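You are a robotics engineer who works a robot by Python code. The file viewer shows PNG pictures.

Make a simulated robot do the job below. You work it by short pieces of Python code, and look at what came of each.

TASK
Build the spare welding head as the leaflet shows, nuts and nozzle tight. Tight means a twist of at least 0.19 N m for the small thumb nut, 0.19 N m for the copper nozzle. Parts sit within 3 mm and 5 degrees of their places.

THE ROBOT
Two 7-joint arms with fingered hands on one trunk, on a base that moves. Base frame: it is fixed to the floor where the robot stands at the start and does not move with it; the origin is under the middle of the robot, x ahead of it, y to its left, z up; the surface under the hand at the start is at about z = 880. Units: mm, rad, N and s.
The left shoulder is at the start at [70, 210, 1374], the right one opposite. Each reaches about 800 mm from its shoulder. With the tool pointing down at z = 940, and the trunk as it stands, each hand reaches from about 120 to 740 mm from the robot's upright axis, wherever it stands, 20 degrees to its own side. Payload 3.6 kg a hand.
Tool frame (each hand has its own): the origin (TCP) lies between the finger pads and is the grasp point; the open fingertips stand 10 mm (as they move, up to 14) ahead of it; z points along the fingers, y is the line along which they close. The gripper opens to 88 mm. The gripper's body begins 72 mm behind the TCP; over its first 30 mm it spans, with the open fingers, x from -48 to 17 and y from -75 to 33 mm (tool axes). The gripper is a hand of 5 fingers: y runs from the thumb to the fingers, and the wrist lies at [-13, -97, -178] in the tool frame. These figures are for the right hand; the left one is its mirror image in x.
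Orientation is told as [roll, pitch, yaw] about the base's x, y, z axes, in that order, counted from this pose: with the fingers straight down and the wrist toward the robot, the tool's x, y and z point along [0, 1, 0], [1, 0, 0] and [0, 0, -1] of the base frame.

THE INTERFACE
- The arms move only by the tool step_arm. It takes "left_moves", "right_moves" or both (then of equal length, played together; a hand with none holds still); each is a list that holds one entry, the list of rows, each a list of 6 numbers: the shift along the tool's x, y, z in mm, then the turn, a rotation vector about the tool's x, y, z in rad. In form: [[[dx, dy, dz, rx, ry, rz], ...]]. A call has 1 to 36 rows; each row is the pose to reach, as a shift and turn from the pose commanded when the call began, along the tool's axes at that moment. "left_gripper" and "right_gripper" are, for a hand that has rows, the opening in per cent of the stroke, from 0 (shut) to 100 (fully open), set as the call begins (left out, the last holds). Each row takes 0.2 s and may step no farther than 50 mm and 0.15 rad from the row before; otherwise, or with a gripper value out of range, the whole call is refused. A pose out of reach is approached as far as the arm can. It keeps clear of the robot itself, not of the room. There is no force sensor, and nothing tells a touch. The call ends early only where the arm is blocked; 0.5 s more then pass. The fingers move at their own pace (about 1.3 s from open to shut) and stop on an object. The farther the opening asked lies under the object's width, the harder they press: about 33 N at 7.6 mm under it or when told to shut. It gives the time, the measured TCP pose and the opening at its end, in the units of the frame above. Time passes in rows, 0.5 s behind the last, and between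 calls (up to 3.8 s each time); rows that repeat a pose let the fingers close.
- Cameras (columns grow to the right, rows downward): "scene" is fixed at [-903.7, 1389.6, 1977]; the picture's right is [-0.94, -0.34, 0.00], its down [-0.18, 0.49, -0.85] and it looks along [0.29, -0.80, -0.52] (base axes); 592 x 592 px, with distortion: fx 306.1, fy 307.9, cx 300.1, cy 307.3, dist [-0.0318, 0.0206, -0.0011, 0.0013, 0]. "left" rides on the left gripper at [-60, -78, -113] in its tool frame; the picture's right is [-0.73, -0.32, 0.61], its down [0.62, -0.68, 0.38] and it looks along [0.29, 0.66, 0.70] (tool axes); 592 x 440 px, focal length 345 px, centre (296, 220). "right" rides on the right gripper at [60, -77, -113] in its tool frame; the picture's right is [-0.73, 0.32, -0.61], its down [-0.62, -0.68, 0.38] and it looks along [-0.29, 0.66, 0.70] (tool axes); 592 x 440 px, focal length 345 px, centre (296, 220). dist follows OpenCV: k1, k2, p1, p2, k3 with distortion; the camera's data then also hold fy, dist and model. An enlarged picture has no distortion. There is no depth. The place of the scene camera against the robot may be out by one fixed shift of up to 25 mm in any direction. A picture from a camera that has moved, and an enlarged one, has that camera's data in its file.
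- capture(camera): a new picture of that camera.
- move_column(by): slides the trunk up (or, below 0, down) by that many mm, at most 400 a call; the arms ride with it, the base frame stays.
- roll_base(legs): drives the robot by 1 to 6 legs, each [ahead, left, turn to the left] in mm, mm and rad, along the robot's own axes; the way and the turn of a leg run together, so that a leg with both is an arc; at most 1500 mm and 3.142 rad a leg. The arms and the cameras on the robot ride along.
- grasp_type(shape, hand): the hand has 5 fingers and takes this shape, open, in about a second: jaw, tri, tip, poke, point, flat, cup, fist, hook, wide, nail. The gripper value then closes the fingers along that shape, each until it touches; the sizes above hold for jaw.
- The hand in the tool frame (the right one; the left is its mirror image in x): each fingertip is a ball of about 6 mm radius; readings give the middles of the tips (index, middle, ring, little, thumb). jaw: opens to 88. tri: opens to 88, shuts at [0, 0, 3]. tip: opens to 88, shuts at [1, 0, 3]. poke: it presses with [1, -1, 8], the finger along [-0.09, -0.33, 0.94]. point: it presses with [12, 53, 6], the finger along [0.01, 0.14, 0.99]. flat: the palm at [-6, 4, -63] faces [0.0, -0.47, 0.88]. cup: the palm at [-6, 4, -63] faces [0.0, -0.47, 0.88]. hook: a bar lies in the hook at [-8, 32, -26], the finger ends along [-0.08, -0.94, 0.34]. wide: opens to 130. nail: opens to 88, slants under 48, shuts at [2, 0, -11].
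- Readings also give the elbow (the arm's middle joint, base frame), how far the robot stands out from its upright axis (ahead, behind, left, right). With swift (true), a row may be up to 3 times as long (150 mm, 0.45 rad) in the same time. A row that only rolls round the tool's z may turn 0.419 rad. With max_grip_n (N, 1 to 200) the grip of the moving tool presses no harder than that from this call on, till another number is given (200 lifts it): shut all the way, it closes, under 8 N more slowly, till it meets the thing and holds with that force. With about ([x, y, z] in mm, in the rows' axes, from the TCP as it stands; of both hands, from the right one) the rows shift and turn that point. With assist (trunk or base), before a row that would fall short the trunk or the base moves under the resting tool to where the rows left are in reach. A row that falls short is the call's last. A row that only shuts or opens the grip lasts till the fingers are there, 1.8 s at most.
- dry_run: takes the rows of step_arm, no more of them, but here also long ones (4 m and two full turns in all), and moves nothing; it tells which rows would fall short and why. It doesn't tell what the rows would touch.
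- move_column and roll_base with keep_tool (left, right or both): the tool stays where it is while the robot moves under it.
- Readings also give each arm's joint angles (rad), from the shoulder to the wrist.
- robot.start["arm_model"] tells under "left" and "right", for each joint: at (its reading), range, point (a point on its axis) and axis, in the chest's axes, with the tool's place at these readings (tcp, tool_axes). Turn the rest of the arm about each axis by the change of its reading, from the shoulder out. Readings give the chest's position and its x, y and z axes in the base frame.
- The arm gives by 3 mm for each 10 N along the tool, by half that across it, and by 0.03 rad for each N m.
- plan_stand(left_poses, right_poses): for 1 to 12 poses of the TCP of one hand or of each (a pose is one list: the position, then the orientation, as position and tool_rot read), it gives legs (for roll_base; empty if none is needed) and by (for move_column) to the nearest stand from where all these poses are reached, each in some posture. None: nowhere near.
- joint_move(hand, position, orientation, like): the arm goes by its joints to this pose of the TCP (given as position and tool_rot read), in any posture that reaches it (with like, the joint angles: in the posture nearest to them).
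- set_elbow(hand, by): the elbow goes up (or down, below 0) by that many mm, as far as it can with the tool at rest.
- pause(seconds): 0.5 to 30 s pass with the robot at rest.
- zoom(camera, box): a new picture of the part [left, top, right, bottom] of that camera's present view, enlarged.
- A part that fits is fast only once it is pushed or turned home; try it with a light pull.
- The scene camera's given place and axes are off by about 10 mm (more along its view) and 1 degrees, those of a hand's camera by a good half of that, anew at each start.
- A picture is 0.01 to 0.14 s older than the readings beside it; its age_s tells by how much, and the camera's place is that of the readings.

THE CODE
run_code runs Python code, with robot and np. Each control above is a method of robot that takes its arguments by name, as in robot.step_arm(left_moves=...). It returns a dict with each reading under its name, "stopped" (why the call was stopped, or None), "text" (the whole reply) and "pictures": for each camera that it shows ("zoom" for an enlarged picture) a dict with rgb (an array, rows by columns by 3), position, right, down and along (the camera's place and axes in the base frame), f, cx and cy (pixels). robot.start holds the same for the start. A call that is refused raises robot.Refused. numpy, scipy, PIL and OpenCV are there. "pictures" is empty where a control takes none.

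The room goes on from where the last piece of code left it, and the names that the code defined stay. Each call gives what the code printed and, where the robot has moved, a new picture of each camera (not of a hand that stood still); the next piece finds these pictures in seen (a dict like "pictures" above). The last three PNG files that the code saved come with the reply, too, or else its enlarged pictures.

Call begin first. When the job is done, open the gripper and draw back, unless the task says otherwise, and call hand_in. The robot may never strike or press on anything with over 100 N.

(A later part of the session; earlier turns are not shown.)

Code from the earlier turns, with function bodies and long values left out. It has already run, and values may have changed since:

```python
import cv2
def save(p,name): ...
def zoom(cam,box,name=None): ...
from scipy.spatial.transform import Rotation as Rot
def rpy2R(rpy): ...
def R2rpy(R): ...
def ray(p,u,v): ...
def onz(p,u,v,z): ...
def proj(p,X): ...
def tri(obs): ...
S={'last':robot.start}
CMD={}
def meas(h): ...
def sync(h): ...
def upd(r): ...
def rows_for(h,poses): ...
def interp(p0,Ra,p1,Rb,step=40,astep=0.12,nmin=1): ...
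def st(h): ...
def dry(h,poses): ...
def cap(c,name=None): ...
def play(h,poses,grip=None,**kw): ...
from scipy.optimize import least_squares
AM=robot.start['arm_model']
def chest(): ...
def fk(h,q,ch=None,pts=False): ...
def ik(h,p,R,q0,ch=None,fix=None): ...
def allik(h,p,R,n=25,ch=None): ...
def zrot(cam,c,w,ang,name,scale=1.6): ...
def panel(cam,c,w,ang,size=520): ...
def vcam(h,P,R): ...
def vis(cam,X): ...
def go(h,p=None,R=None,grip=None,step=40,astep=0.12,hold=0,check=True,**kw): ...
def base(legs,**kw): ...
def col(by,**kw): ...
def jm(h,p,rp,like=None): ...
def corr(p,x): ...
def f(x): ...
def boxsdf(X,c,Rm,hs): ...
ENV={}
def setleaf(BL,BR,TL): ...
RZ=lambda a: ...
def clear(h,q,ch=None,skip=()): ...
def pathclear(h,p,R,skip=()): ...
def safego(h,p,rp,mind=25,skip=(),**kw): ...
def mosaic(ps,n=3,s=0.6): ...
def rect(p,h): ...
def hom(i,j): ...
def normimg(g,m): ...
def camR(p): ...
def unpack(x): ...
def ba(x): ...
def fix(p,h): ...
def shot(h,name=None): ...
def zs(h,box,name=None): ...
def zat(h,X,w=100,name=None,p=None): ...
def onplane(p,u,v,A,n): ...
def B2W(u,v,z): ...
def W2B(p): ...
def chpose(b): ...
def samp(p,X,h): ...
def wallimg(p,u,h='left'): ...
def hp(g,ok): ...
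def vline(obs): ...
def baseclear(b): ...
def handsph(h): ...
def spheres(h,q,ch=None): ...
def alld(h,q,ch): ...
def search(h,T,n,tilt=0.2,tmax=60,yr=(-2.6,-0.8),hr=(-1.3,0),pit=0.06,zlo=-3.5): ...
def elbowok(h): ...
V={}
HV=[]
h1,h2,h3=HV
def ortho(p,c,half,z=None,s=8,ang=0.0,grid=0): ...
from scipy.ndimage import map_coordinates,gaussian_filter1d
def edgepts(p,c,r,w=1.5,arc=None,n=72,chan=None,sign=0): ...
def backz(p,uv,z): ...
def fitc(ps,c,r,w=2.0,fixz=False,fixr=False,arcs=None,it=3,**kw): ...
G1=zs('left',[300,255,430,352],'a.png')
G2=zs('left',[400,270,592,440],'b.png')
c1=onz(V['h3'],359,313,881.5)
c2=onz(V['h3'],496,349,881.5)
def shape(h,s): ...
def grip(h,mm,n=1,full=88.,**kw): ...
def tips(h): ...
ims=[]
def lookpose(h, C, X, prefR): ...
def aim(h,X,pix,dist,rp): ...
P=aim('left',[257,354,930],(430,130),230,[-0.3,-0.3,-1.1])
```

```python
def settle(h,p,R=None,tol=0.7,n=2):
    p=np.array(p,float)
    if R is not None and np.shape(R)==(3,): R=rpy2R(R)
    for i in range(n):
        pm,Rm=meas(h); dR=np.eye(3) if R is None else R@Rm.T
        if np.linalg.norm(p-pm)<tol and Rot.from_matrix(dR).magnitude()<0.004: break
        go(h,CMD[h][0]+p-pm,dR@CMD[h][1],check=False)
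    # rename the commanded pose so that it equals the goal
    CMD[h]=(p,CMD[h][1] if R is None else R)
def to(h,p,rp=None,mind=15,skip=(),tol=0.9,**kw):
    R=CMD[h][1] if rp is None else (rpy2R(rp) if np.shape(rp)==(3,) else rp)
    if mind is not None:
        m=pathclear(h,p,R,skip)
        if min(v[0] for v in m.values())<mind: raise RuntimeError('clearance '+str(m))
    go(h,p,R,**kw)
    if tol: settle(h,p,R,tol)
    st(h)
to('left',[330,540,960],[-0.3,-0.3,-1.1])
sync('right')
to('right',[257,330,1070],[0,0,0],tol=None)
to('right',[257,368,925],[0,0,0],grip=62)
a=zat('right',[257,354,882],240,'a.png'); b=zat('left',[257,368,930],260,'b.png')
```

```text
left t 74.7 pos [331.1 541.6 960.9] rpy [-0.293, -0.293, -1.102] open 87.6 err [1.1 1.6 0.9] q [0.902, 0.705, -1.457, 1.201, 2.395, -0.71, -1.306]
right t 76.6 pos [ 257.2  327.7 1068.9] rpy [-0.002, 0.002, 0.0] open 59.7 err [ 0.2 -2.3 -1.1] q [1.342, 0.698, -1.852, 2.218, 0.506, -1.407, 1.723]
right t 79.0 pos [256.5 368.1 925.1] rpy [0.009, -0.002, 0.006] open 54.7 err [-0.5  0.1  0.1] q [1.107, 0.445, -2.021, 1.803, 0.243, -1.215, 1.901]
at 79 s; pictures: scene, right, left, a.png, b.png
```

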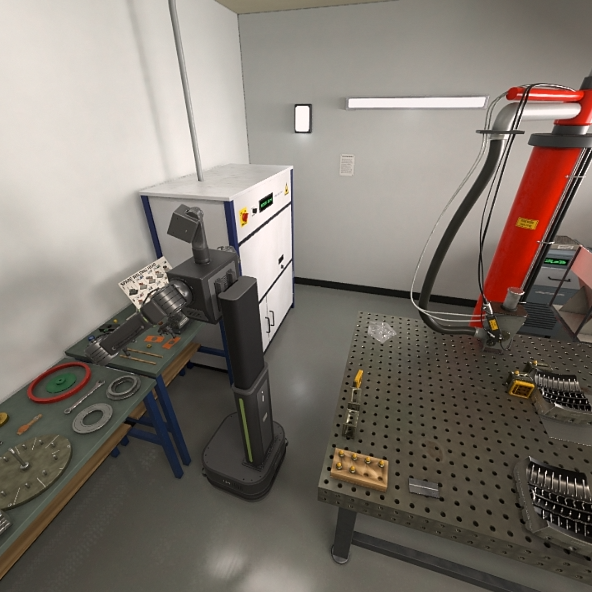

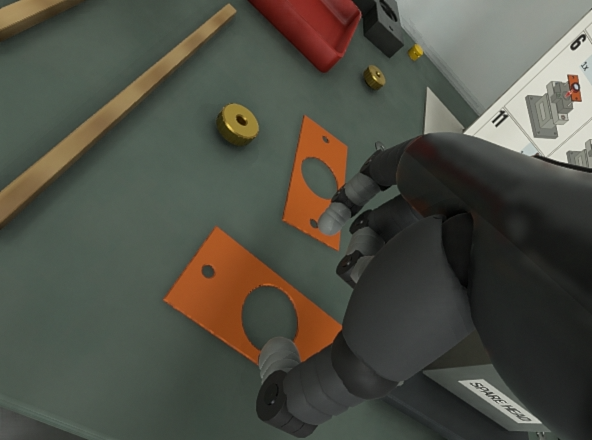

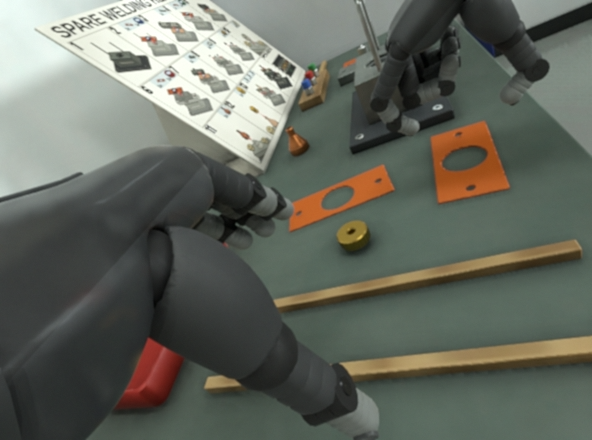

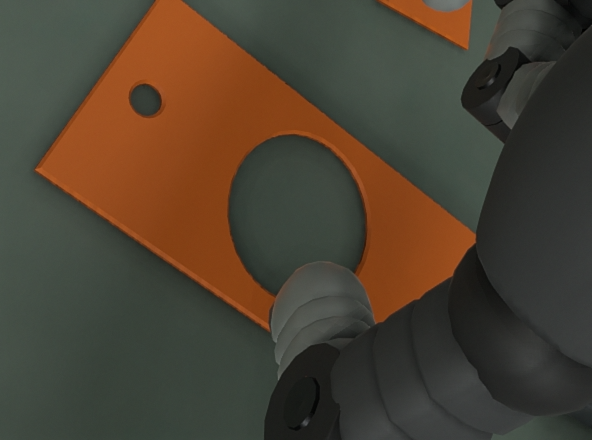

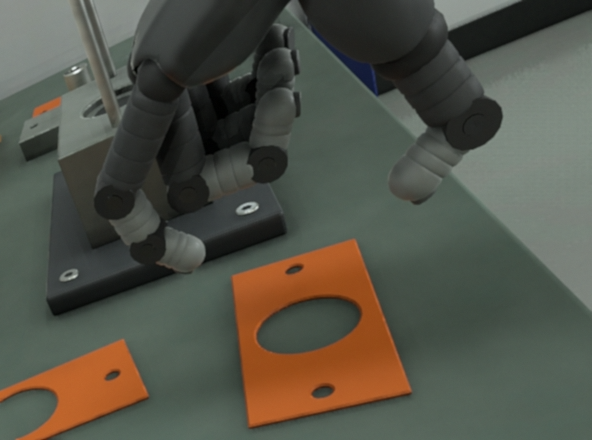

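```python
def outline(L,W,holes,step=2.0):
    # long axis = object y. returns points (2d), outward normals
    P=[];N=[]
    for y in np.arange(-L/2+3,L/2-2.9,step):
        for s_ in (1,-1): P.append((s_*W/2,y));N.append((s_,0))
    for x in np.arange(-W/2+3,W/2-2.9,step):
        for s_ in (1,-1): P.append((x,s_*L/2));N.append((0,s_))
    for (cx,cy,r) in holes:
        for t in np.linspace(0,2*np.pi,max(20,int(2*np.pi*r/step)),endpoint=False):
            P.append((cx+r*np.cos(t),cy+r*np.sin(t)));N.append((-np.cos(t),-np.sin(t)))
    return np.array(P),np.array(N)
ORANGE=lambda im:(im[...,0]-im[...,1])/(im[...,0]+im[...,1]+20)
def fitplate(ps,t,R,model,th,feat=None,w=3,free=(0,1,2,3,4,5),name=None,minc=0.12,cham=0.4,toponly=False):
    # t = centre of the top face
    P,N=model;t=np.array(t,float)
    for k,ww in enumerate((w,w/2,max(0.8,w/4))):
        D=[]
        for p in ps:
            im=p['rgb'].astype(float);ch=[feat(im)] if feat else [np.log(im[...,i]+15) for i in range(3)]
            N3=np.c_[N,0*N[:,0]];P3=np.c_[P,0*P[:,0]]
            cam=R.T@(p['position']-t);facing=((cam-P3)*N3).sum(1)>0
            P3[:,2]=np.where(facing&(not toponly),-th+cham/2,-cham/2);P3-=N3*cham*0.2
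            rr=np.arange(-ww,ww+1e-6,0.05)
            X=(P3[:,None]+N3[:,None]*rr[None,:,None])@R.T+t;uv=proj(p,X)
            pr=[map_coordinates(c_,[uv[...,1]-.5,uv[...,0]-.5],order=1) for c_ in ch]
            sg=max(1,0.8*np.linalg.norm(cam)/p['f']/0.05)
            Gd=[gaussian_filter1d(x,sg,axis=1,order=1,mode='nearest')*sg*2.5 for x in pr]
            g=-Gd[0] if feat else np.sqrt(sum(x**2 for x in Gd)/3)
            kk=g.argmax(1);u=uv[np.arange(len(P)),kk]
            ok=(kk>1)&(kk<len(rr)-2)&(g.max(1)>minc*0.6)&(u[:,0]>3)&(u[:,0]<im.shape[1]-3)&(u[:,1]>3)&(u[:,1]<im.shape[0]-3)
            T3=np.c_[-N[:,1],N[:,0],0*N[:,0]];ta=proj(p,(P3+T3*0.1)@R.T+t)-proj(p,P3@R.T+t);ta/=np.linalg.norm(ta,axis=1)[:,None]
            D.append((p,P3[ok],u[ok],np.c_[-ta[ok,1],ta[ok,0]],np.linalg.norm(cam)/p['f']))
        fr=list(free)
        def full(x): y=np.zeros(6);y[fr]=x;return y
        def f(x):
            y=full(x);Rn=Rot.from_rotvec(y[3:]/50).as_matrix()@R
            return np.r_[np.concatenate([((proj(p,P3@Rn.T+t+y[:3])-u)*n).sum(1)*s_ for p,P3,u,n,s_ in D]),x*0.003]
        s=least_squares(f,np.zeros(len(fr)),loss='cauchy',f_scale=max(0.1,ww/8));y=full(s.x);t=t+y[:3];R=Rot.from_rotvec(y[3:]/50).as_matrix()@R
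    if name:
        ims=[]
        for p,P3,u,n,s_ in D:
            im=p['rgb'].copy()
            for a_ in proj(p,P3@R.T+t): cv2.circle(im,(int(a_[0]),int(a_[1])),1,(0,255,255),-1)
            ims.append(im)
        save(np.hstack(ims),name)
    print('fit',t.round(2),'rot',Rot.from_matrix(R).as_euler('xyz').round(4),'med',round(float(np.median(abs(s.fun))),3),[len(d[1]) for d in D])
    return t,R
GASK=outline(104,48,[(0,0,17.6),(0,42,3.5),(0,-42,3.5)])
t,R=fitplate([a],[256.9,354.2,882],RZ(-0.01),GASK,2,ORANGE,name='a.png')
t,R=fitplate([b],[256.9,354.2,882],RZ(-0.01),GASK,2,ORANGE)
t,R=fitplate([G2],[256.9,354.2,882],RZ(-0.01),GASK,2,ORANGE)
t,R=fitplate([a,b,G2],[256.9,354.2,882],RZ(-0.01),GASK,2,ORANGE,free=(0,1,2,5))
print(tips('right'))
```

```text
fit [257.66 354.64 881.99] rot [-0.008  0.001 -0.017] med 0.036 [158]
fit [257.02 359.26 883.92] rot [ 0.008  0.003 -0.012] med 0.055 [233]
fit [256.7  354.18 883.46] rot [ 0.006 -0.025 -0.007] med 0.078 [239]
fit [256.88 354.28 883.15] rot [ 0.     0.    -0.011] med 0.177 [157, 108, 239]
[[ -0.3  33.   -6.4]
 [ -7.2  -3.5 -40.2]
 [-21.3  -5.5 -47.4]
 [-30.3  -6.9 -51.7]
 [  0.2 -34.3  -7.6]]
at 79 s; pictures: a.png
```

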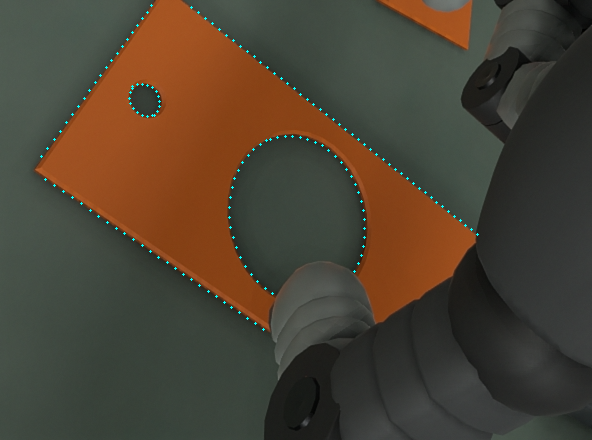

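```python
to('right',[258,368.5,886],[0,0,-0.012],mind=None,step=15)
for z in (882,880,878,876.5):
    go('right',[258,368.5,z]); st('right'); print(tips('right')[[0,4]].tolist())
b=zat('left',[257,368,890],150,'b.png'); a=zat('right',[257,368,882],200,'a.png')
```

```text
right t 81.5 pos [258.  368.4 885.6] rpy [-0.005, 0.001, -0.008] open 54.7 err [ 0.  -0.1 -0.4] q [1.04, 0.394, -2.039, 1.665, 0.201, -1.159, 1.932]
right t 82.2 pos [258.2 368.9 882.6] rpy [-0.005, 0.001, -0.008] open 54.7 err [0.2 0.4 0.6] q [1.031, 0.389, -2.039, 1.649, 0.195, -1.15, 1.932]
[[-0.3, 33.0, -6.4], [0.2, -34.3, -7.6]]
right t 82.6 pos [258.1 369.  881.7] rpy [-0.005, 0.001, -0.008] open 54.6 err [0.1 0.5 1.7] q [1.03, 0.389, -2.039, 1.646, 0.195, -1.148, 1.932]
[[-0.3, 33.0, -6.4], [-0.3, -33.5, -7.8]]
right t 83.3 pos [257.8 369.2 881.2] rpy [-0.004, 0.001, -0.008] open 54.4 err [-0.2  0.7  3.2] q [1.026, 0.389, -2.037, 1.642, 0.194, -1.143, 1.932]
[[-0.3, 33.0, -6.4], [-0.3, -33.5, -7.8]]
right t 83.8 pos [257.9 369.2 881.2] rpy [-0.001, 0.001, -0.011] open 54.4 err [-0.1  0.7  4.7] q [1.026, 0.389, -2.037, 1.641, 0.195, -1.143, 1.93]
[[-0.3, 33.0, -6.4], [-0.3, -33.5, -7.8]]
at 84 s; pictures: scene, right, b.png, a.png
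```

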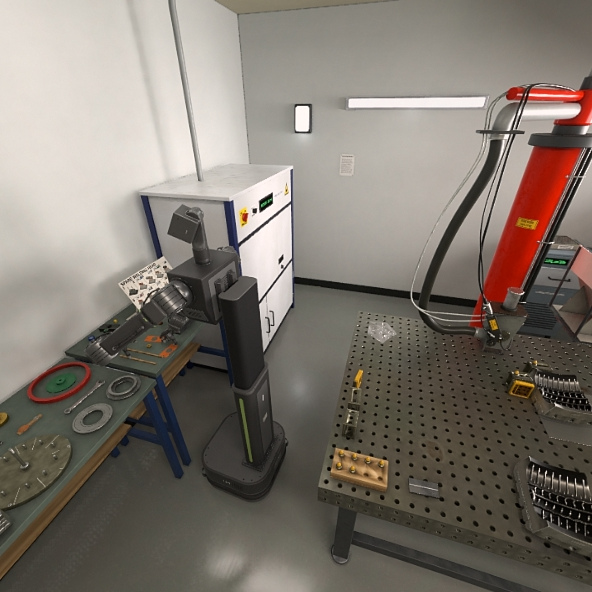

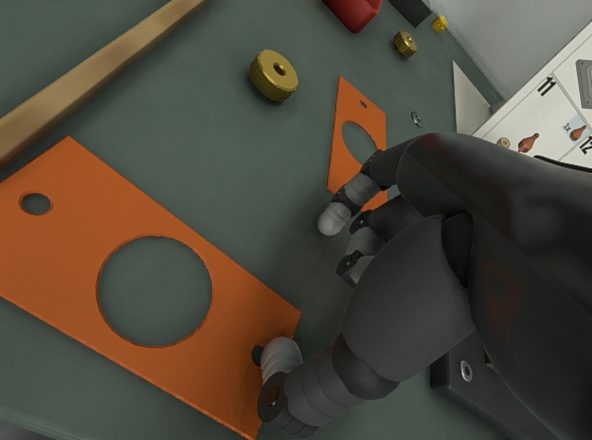

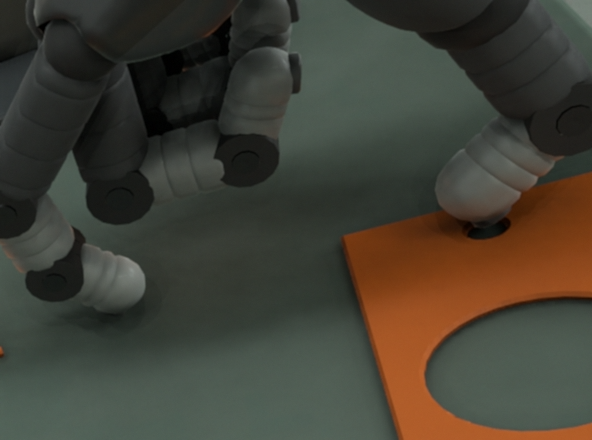

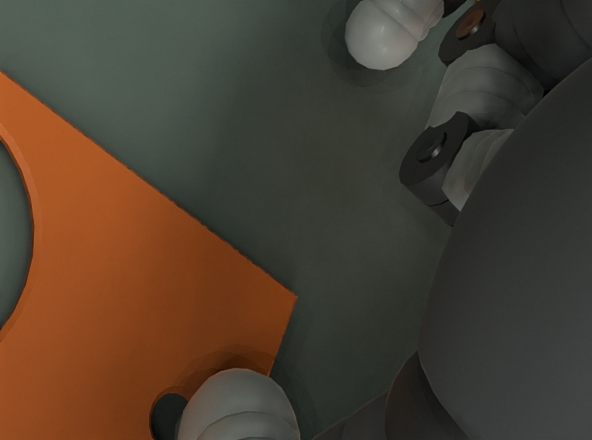

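```python
go('right',[258,368.5,890],step=6); go('right',[250,400,940],step=20); st('right')
pr=shot('right');pl_=shot('left')
zoom('scene',[130,315,200,385],'a.png')
```

```text
right t 85.9 pos [249.8 398.9 941.1] rpy [0.002, -0.004, -0.01] open 54.8 err [-0.2 -1.1  1.1] q [1.101, 0.368, -1.981, 1.812, 0.283, -1.318, 1.901]
at 86 s; pictures: scene, right, a.png
```

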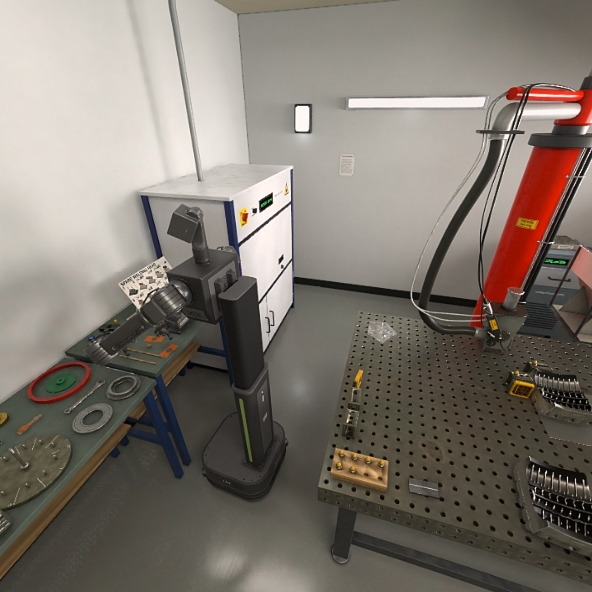

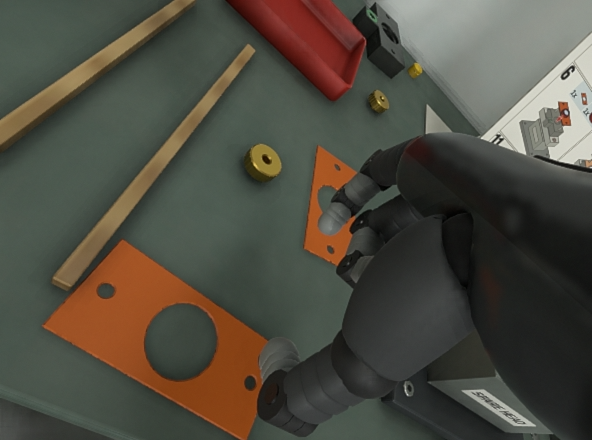

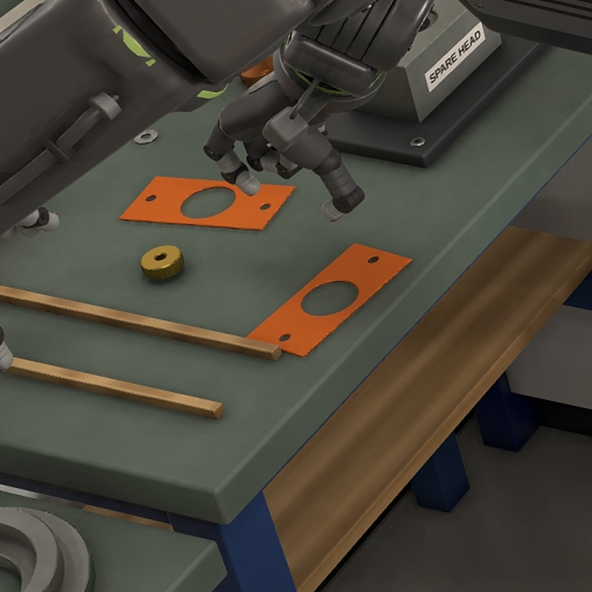

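```python
def holes2pose(p,uv1,uv2,z):
    A=onz(p,*uv1,z);B=onz(p,*uv2,z);d=A-B;print('holes',A,B,np.linalg.norm(d));return (A+B)/2,RZ(np.arctan2(d[1],d[0])-np.pi/2)
t,R=holes2pose(pr,(105,290),(250,382),882)
a=zs('right',[30,225,310,440])
t,R=fitplate([a],t,R,GASK,2,ORANGE,free=(0,1,5))
yaw=Rot.from_matrix(R).as_euler('xyz')[2]
P=t+R@[0.6,14,0];P[2]=893
to('right',P+[0,0,30],[0,0,yaw],mind=None,tol=None)
to('right',P,[0,0,yaw],mind=None,step=15)
a=zat('right',t,240);t2,R2=fitplate([a],t,R,GASK,2,ORANGE,free=(0,1,5),name='a.png')
b=zat('left',t,200,'b.png')
```

```text
holes [224.447 458.12  882.   ] [223.671 374.083 882.   ] 84.04065196261992
fit [224.1  415.62 882.  ] rot [ 0.     0.    -0.013] med 0.123 [219]
right t 86.8 pos [224.8 430.4 924.1] rpy [0.0, -0.004, -0.012] open 54.8 err [-0.084  0.785  1.1  ] q [1.045, 0.269, -1.998, 1.768, 0.255, -1.374, 1.951]
right t 89.2 pos [225.  428.9 894.5] rpy [-0.006, 0.006, -0.019] open 54.8 err [ 0.116 -0.715  1.5  ] q [0.995, 0.239, -2.019, 1.66, 0.229, -1.312, 1.965]
fit [223.59 415.05 882.  ] rot [ 0.     0.    -0.012] med 0.098 [141]
at 89 s; pictures: scene, right, a.png, b.png
```

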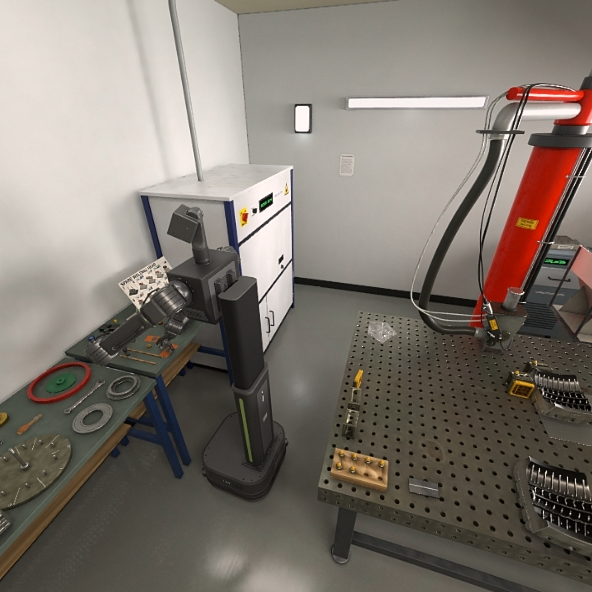

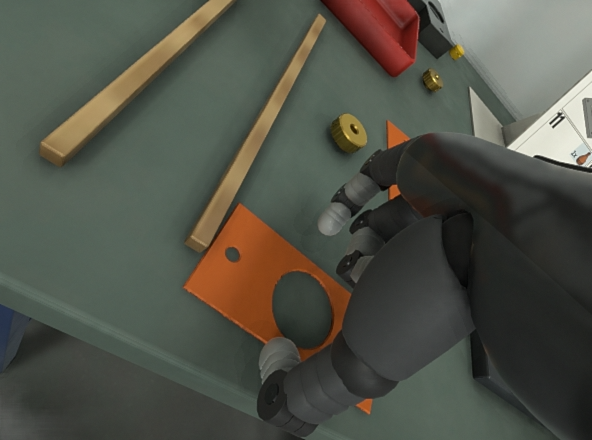

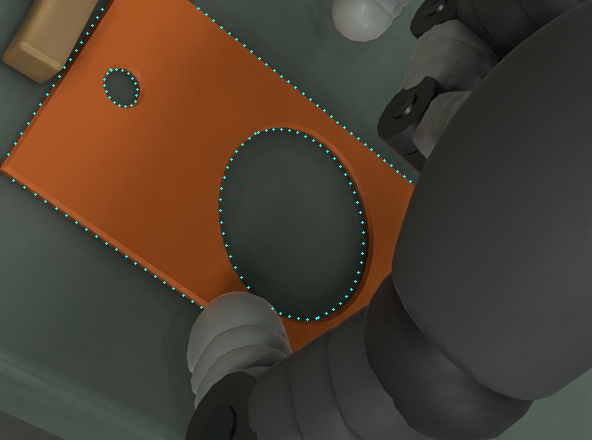

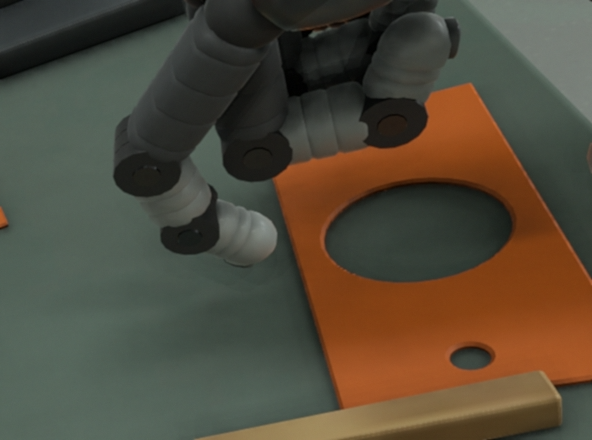

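```python
P=np.array([224.5,429.3,0])
for z in (884,880,877):
    go('right',P+[0,0,z],step=8); st('right')
b=zat('left',[224,425,885],230,'a.png')
r=play('right',[CMD['right']]*1,grip=0,max_grip_n=5); st('right'); print(tips('right')[[0,4]].tolist())
r=play('right',[CMD['right']]*3); st('right'); print(tips('right')[[0,4]].tolist())
b=zat('left',[224,425,885],230,'b.png')
```

```text
right t 90.0 pos [224.6 429.4 885.5] rpy [-0.006, 0.003, -0.017] open 54.8 err [0.1 0.1 1.5] q [0.977, 0.234, -2.023, 1.63, 0.215, -1.295, 1.969]
right t 90.9 pos [224.6 427.6 881.3] rpy [-0.006, 0.005, -0.017] open 54.8 err [ 0.1 -1.7  1.3] q [0.969, 0.23, -2.023, 1.616, 0.208, -1.286, 1.97]
right t 91.3 pos [224.1 429.8 880. ] rpy [-0.004, 0.004, -0.018] open 54.7 err [-0.4  0.5  3. ] q [0.965, 0.229, -2.023, 1.609, 0.208, -1.283, 1.969]
right t 92.2 pos [224.9 427.9 879. ] rpy [-0.005, 0.005, -0.017] open 38.1 err [ 0.4 -1.4  2. ] q [0.963, 0.229, -2.025, 1.604, 0.204, -1.279, 1.97]
[[0.3, 22.8, -10.8], [1.2, -25.1, -10.5]]
right t 93.5 pos [225.  427.9 878.9] rpy [-0.005, 0.005, -0.017] open 8.2 err [ 0.5 -1.4  1.9] q [0.963, 0.229, -2.025, 1.604, 0.204, -1.279, 1.97]
[[3.5, 7.3, -9.8], [1.8, -12.1, -11.0]]
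at 94 s; pictures: scene, right, a.png, b.png
```

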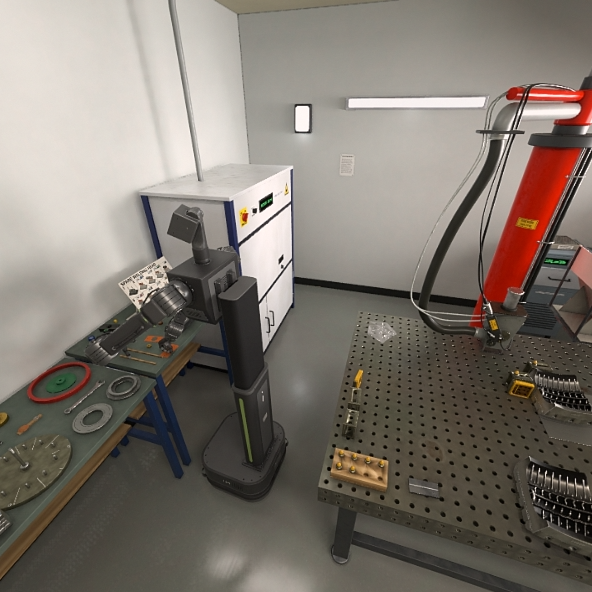

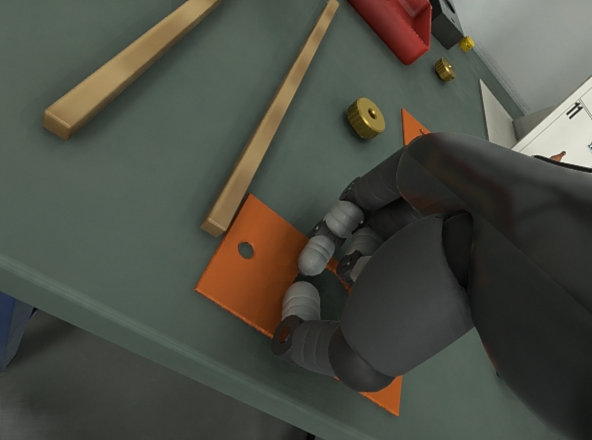

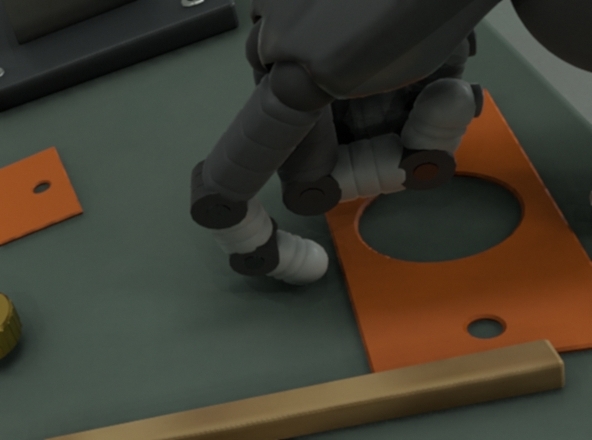

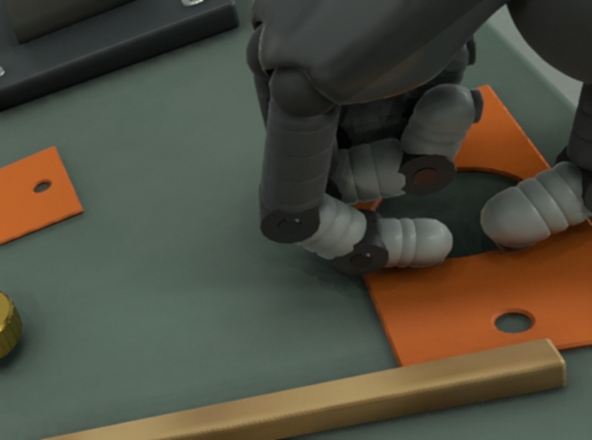

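```python
go('right',P+[0,0,895],step=8)
grip('right',51.5,n=8); st('right'); print(tips('right')[[0,4]].tolist())
a=zat('right',t,260);t2,R2=fitplate([a],t+[-4,0,0],R,GASK,2,ORANGE,w=5,free=(0,1,5),name='a.png')
b=zat('left',[224,425,895],230,'b.png')
```

```text
right t 97.2 pos [224.9 427.9 895.8] rpy [-0.005, 0.005, -0.017] open 51.2 err [ 0.4 -1.4  0.8] q [1.002, 0.241, -2.021, 1.669, 0.234, -1.318, 1.969]
[[-0.7, 30.6, -7.7], [-0.6, -32.1, -10.2]]
fit [221.69 415.8  882.  ] rot [0.    0.    0.036] med 0.121 [146]
at 97 s; pictures: scene, right, a.png, b.png
```

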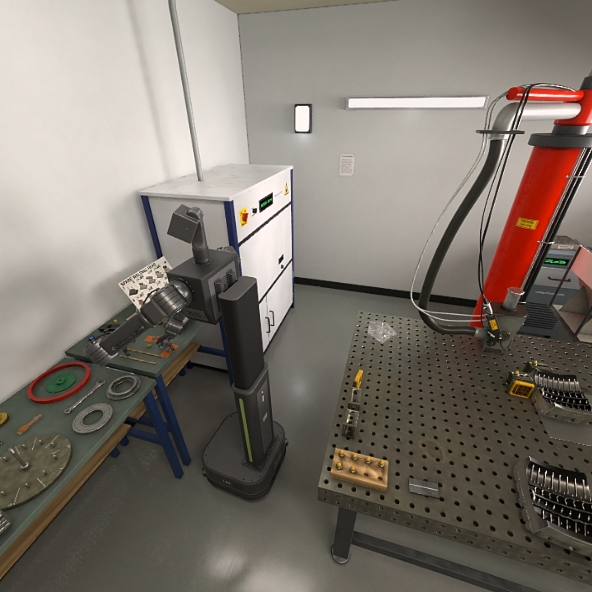

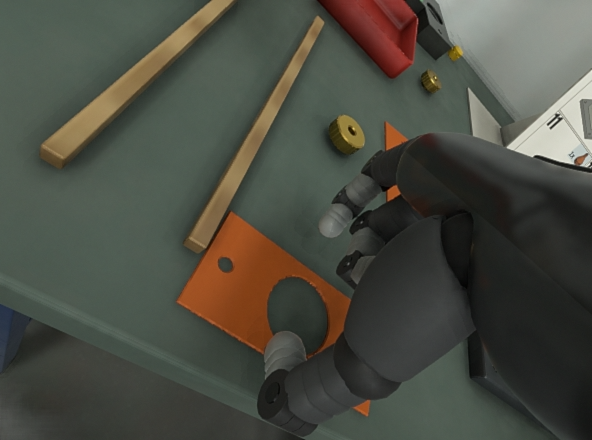

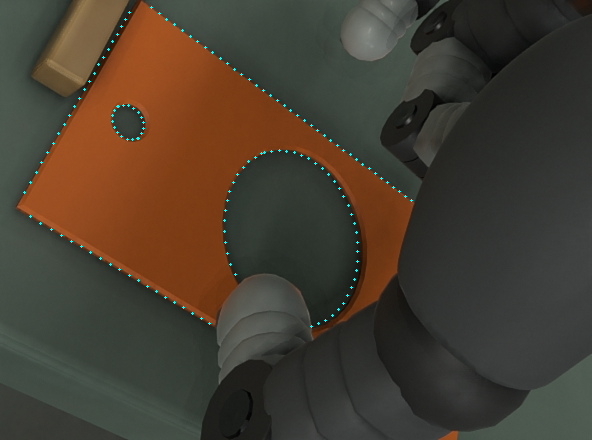

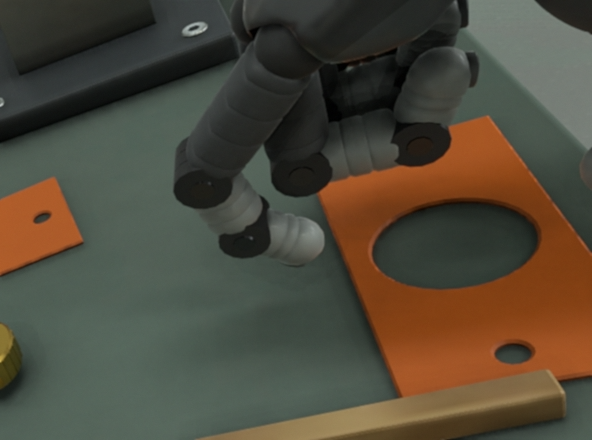

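```python
t,R=t2,R2;yaw=0.036
P=t+R@[0.7,13,0];P[2]=0
to('right',P+[0,0,888],[0,-0.02,yaw],mind=None,step=15)
for z in (879,876,873.5):
    go('right',P+[0,0,z],step=8); st('right')
print(tips('right')[[0,4]].tolist())
b=zat('left',[224,425,885],230,'a.png')
r=play('right',[CMD['right']]*1,grip=0,max_grip_n=5); st('right'); print(tips('right')[[0,4]].tolist())
r=play('right',[CMD['right']]*2); st('right'); print(tips('right')[[0,4]].tolist())
b=zat('left',[224,425,885],230,'b.png')
```

```text
right t 98.5 pos [222.3 428.7 887.8] rpy [0.002, -0.02, 0.033] open 51.2 err [ 0.375 -0.117 -0.2  ] q [0.99, 0.25, -2.047, 1.663, 0.169, -1.281, 1.969]
right t 99.3 pos [223.6 429.  879.2] rpy [0.004, -0.022, 0.033] open 51.2 err [1.675 0.183 0.2  ] q [0.972, 0.241, -2.049, 1.63, 0.157, -1.262, 1.97]
right t 100.0 pos [222.8 429.  878.1] rpy [0.004, -0.022, 0.033] open 51.1 err [0.875 0.183 2.1  ] q [0.967, 0.237, -2.047, 1.621, 0.155, -1.257, 1.97]
right t 100.5 pos [221.8 428.8 878.2] rpy [0.003, -0.016, 0.035] open 50.1 err [-0.125 -0.017  4.7  ] q [0.967, 0.239, -2.046, 1.618, 0.161, -1.251, 1.967]
[[0.1, 31.0, -8.2], [-0.6, -32.1, -10.2]]
right t 101.5 pos [222.4 429.2 877. ] rpy [0.004, -0.02, 0.035] open 41.3 err [0.475 0.383 3.5  ] q [0.963, 0.237, -2.047, 1.614, 0.155, -1.25, 1.97]
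[[0.2, 27.4, -10.4], [-0.1, -27.6, -10.7]]
right t 102.2 pos [222.4 429.1 876.8] rpy [0.004, -0.02, 0.035] open 41.7 err [0.475 0.283 3.3  ] q [0.963, 0.237, -2.049, 1.614, 0.154, -1.25, 1.97]
[[0.9, 26.4, -11.4], [-0.5, -26.8, -12.0]]
at 102 s; pictures: scene, right, a.png, b.png
```

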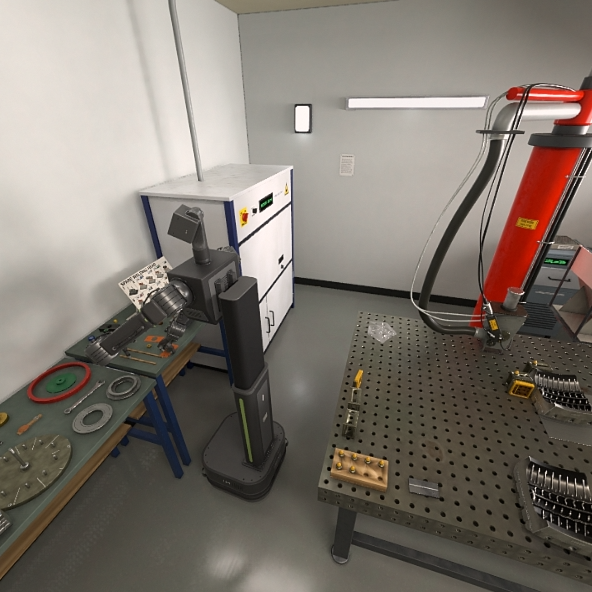

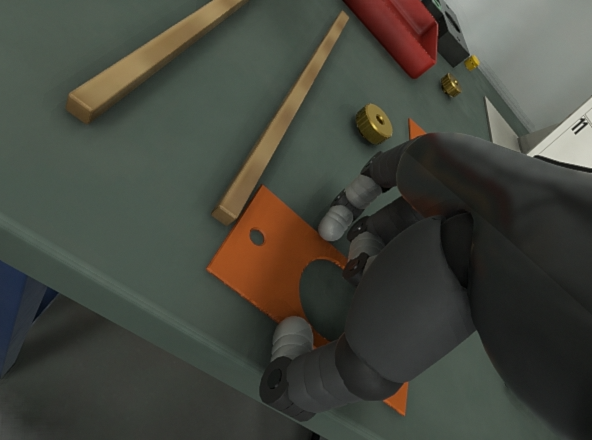

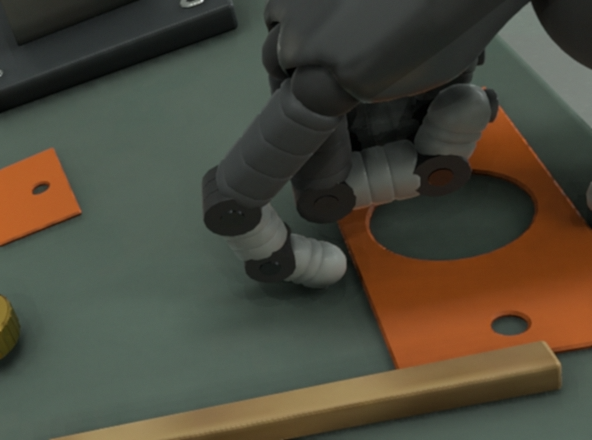

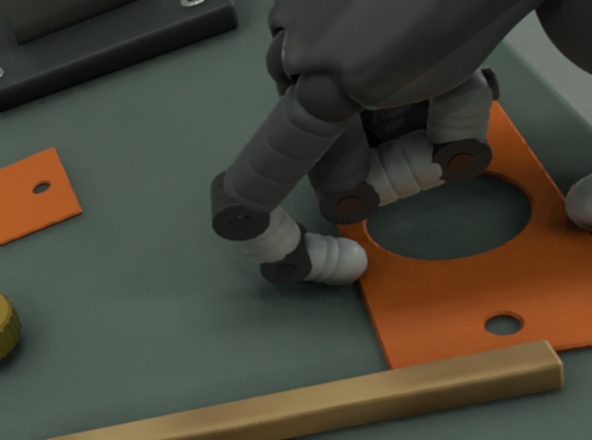

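```python
go('right',P+[0,0,882],step=3); go('right',P+[0,0,915],step=8); st('right'); print(tips('right')[[0,4]].tolist())
b=zat('left',[224,425,915],260,'b.png')
a=zat('right',t+[0,0,38],270);t2,R2=fitplate([a],t+[0,0,38],R,GASK,2,ORANGE,w=5,name='a.png')
```

```text
right t 104.7 pos [222.4 430.  915.4] rpy [0.003, -0.02, 0.033] open 12.3 err [0.475 1.183 0.4  ] q [1.031, 0.274, -2.023, 1.756, 0.206, -1.337, 1.948]
[[3.1, 9.7, -9.3], [2.6, -14.3, -10.5]]
fit [201.93 433.8  940.51] rot [ 0.541 -0.323  0.067] med 0.024 [28]
at 105 s; pictures: scene, right, b.png, a.png
```

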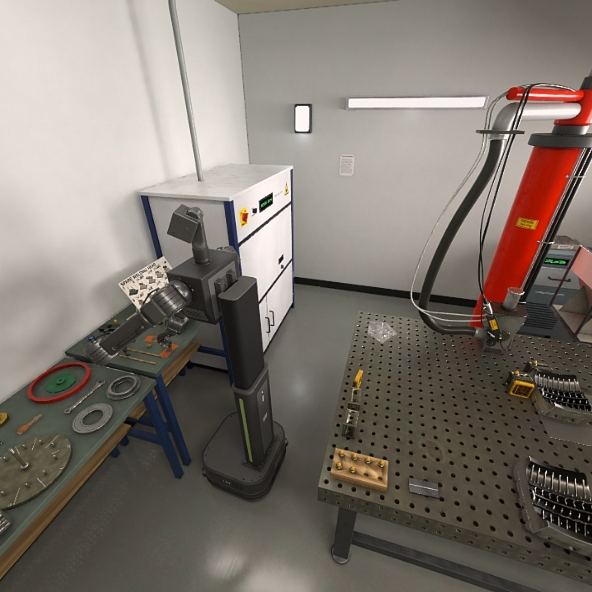

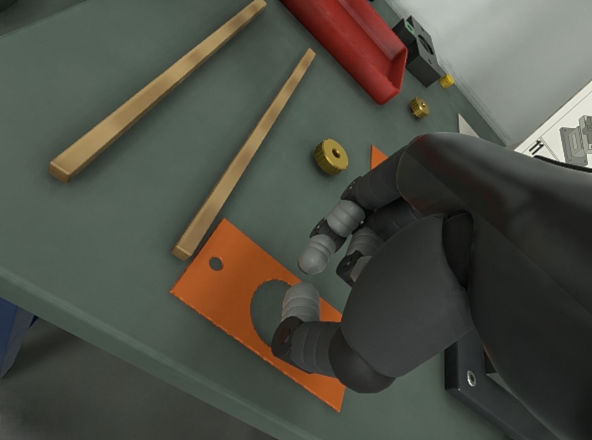

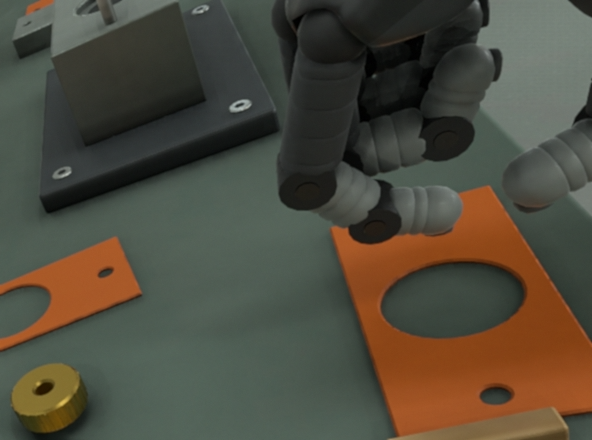

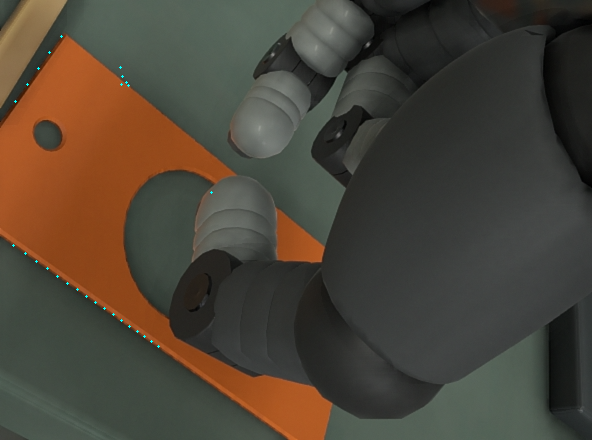

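```python
grip('right',51.5,n=8,max_grip_n=200)
a=zat('right',t,300);t,R=fitplate([a],t,R,GASK,2,ORANGE,w=5,free=(0,1,5))
yaw=Rot.from_matrix(R).as_euler('xyz')[2]
P=t+R@[0.7,0,0];P[2]=0
to('right',P+[0,0,888],[0,-0.02,yaw],mind=None,step=15)
for z in (879,873.5):
    go('right',P+[0,0,z],step=4); st('right')
ims=[]
def snap(X=None,w=110):
    p,R_=meas('right'); tp=tips('right')[0]
    ims.append(zat('left',p+R_@tp+[-5,0,-3] if X is None else X,w)['rgb'])
snap()
r=play('right',[CMD['right']]*3,grip=0,max_grip_n=10); st('right'); print(tips('right')[[0,4]].tolist()); snap()
for z in (876,878,880,884):
    go('right',P+[0,0,z],step=2); st('right'); print(tips('right')[[0,4]].tolist()); snap()
save(mosaic(ims,3,0.8),'a.png')
```

```text
fit [225.3  415.31 882.  ] rot [0.    0.    0.009] med 0.052 [156]
right t 109.6 pos [224.6 416.3 887.8] rpy [-0.005, -0.027, 0.014] open 51.0 err [-1.403  0.98  -0.2  ] q [0.99, 0.274, -2.051, 1.676, 0.159, -1.286, 1.979]
right t 110.9 pos [225.  416.  879.2] rpy [-0.003, -0.025, 0.015] open 51.0 err [-1.003  0.68   0.2  ] q [0.97, 0.267, -2.053, 1.644, 0.147, -1.269, 1.983]
right t 111.9 pos [224.6 417.2 878.2] rpy [-0.003, -0.021, 0.016] open 50.7 err [-1.403  1.88   4.7  ] q [0.969, 0.264, -2.047, 1.63, 0.154, -1.258, 1.974]
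right t 113.2 pos [223.8 416.8 875.4] rpy [-0.005, -0.024, 0.014] open 41.9 err [-2.203  1.48   1.9  ] q [0.963, 0.264, -2.051, 1.628, 0.145, -1.26, 1.979]
[[-0.3, 26.9, -10.0], [1.3, -26.8, -12.2]]
right t 113.9 pos [224.5 416.2 875.9] rpy [-0.006, -0.024, 0.012] open 41.9 err [-1.503  0.88  -0.1  ] q [0.963, 0.264, -2.049, 1.63, 0.145, -1.262, 1.979]
[[-0.3, 26.9, -10.0], [0.3, -25.9, -12.0]]
right t 114.7 pos [223.4 415.7 876.8] rpy [-0.003, -0.026, 0.013] open 21.9 err [-2.603  0.38  -1.2  ] q [0.965, 0.267, -2.049, 1.635, 0.141, -1.265, 1.979]
[[1.9, 14.6, -9.5], [1.6, -18.6, -11.4]]
right t 115.9 pos [224.3 416.  877.8] rpy [-0.003, -0.026, 0.013] open 0.0 err [-1.703  0.68  -2.2  ] q [0.967, 0.267, -2.047, 1.642, 0.145, -1.269, 1.977]
[[2.3, 2.9, -10.2], [2.6, -7.0, -11.1]]
right t 117.0 pos [224.4 415.9 883.1] rpy [-0.003, -0.026, 0.013] open 0.0 err [-1.603  0.58  -0.9  ] q [0.972, 0.272, -2.042, 1.66, 0.148, -1.281, 1.972]
[[4.1, 1.8, -10.5], [1.2, -6.1, -12.2]]
at 117 s; pictures: scene, right, a.png
```

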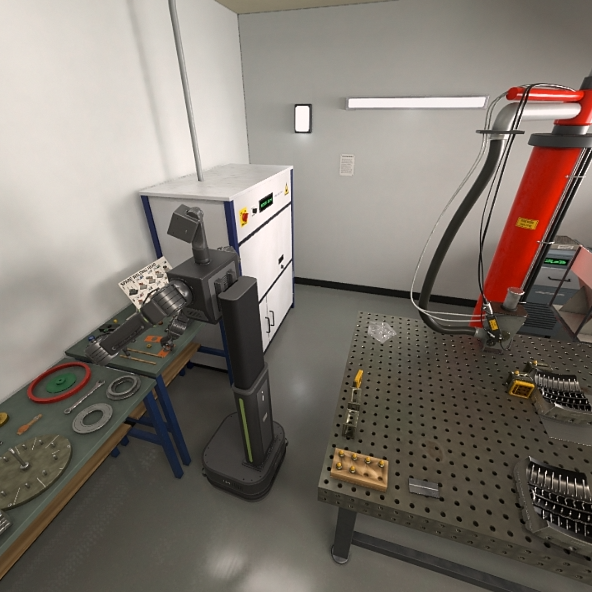

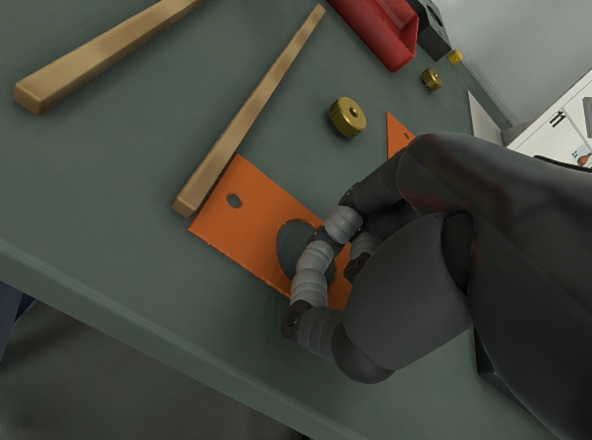

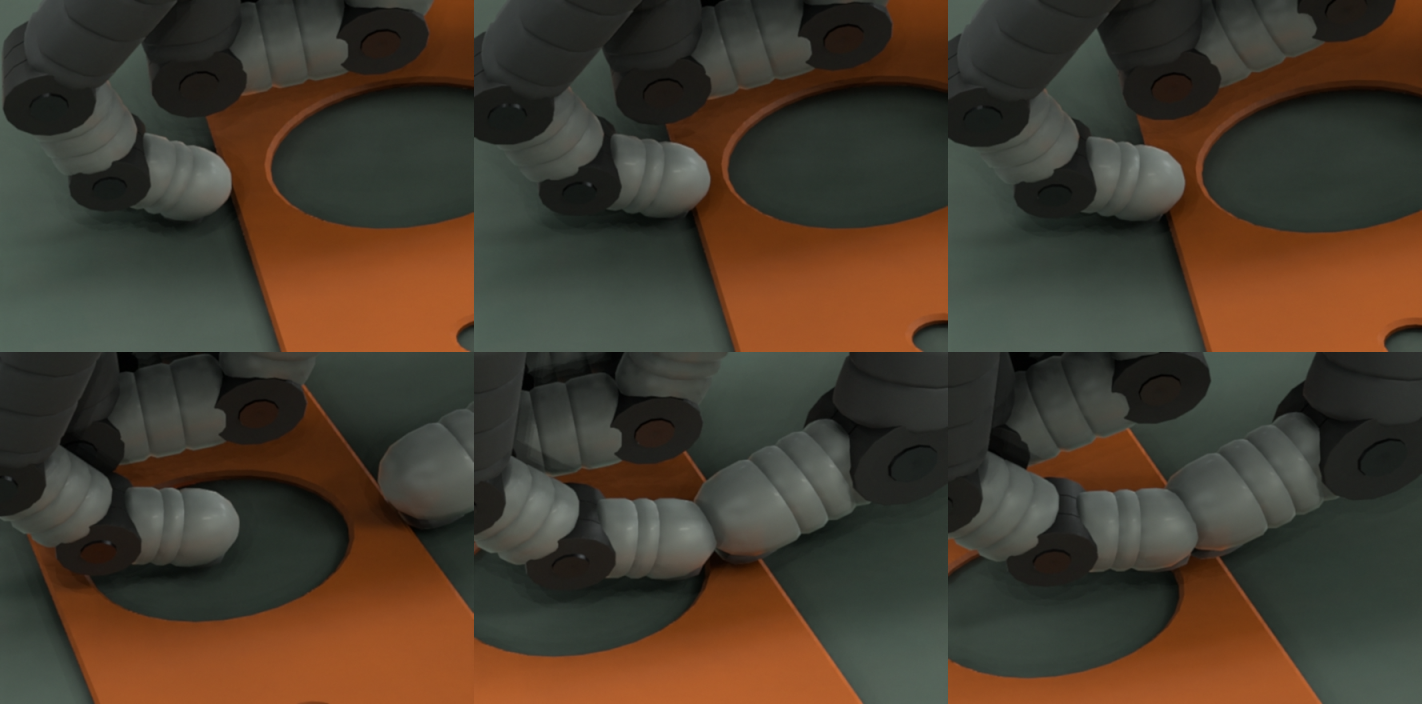

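```python
go('right',P+[0,0,930],step=15)
to('right',[256,440,940],[0.5,0,0],mind=None)
def toolview(p,h,c,half,s=10,x=0):
    P_,R_=meas(h);W,H=int(2*half[0]*s),int(2*half[1]*s)
    a_,b_=np.meshgrid((np.arange(W)+.5)/s,(np.arange(H)+.5)/s)
    X=np.stack([0*a_+x,c[0]+half[0]-a_,c[1]-half[1]+b_],-1)@R_.T+P_
    uv=proj(p,X).astype(np.float32); im=cv2.remap(p['rgb'],uv[...,0]-.5,uv[...,1]-.5,cv2.INTER_CUBIC)
    im=(255*(im/255.)**0.6).astype(np.uint8)
    for k in range(-100,100,5):
        u=int((c[0]+half[0]-k)*s);v=int((k-c[1]+half[1])*s)
        if 0<=u<W: im[::5,u]=(255,0,0) if k==0 else (0,255,255)
        if 0<=v<H: im[v,::5]=(255,0,0) if k==0 else (0,255,255)
    return im
ims=[]
for o in (62,52,44,30,10):
    grip('right',o,n=8,max_grip_n=200); print(o,S['last']['right_opening'],tips('right')[[0,4]].tolist())
    p=zat('left',meas('right')[0]+[0,0,8],230); ims.append(toolview(p,'right',(0,-10),(55,15),s=10,x=1))
save(np.vstack(ims),'a.png')
```

```text
right t 121.0 pos [256.6 438.9 940.9] rpy [0.499, -0.001, -0.003] open 0.0 err [ 0.6 -1.1  0.9] q [0.976, 0.506, -1.887, 1.78, -0.014, -0.846, 2.192]
62 62.0 [[-0.3, 35.4, -1.6], [-0.1, -36.5, -3.2]]
52 51.0 [[0.5, 31.1, -7.8], [-0.1, -33.3, -8.9]]
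44 43.5 [[0.3, 27.0, -11.9], [-0.8, -28.0, -11.7]]
30 28.9 [[0.9, 21.6, -10.2], [1.7, -21.5, -11.7]]
10 9.1 [[1.2, 11.0, -11.2], [1.9, -10.9, -12.3]]
at 133 s; pictures: scene, right, a.png
```

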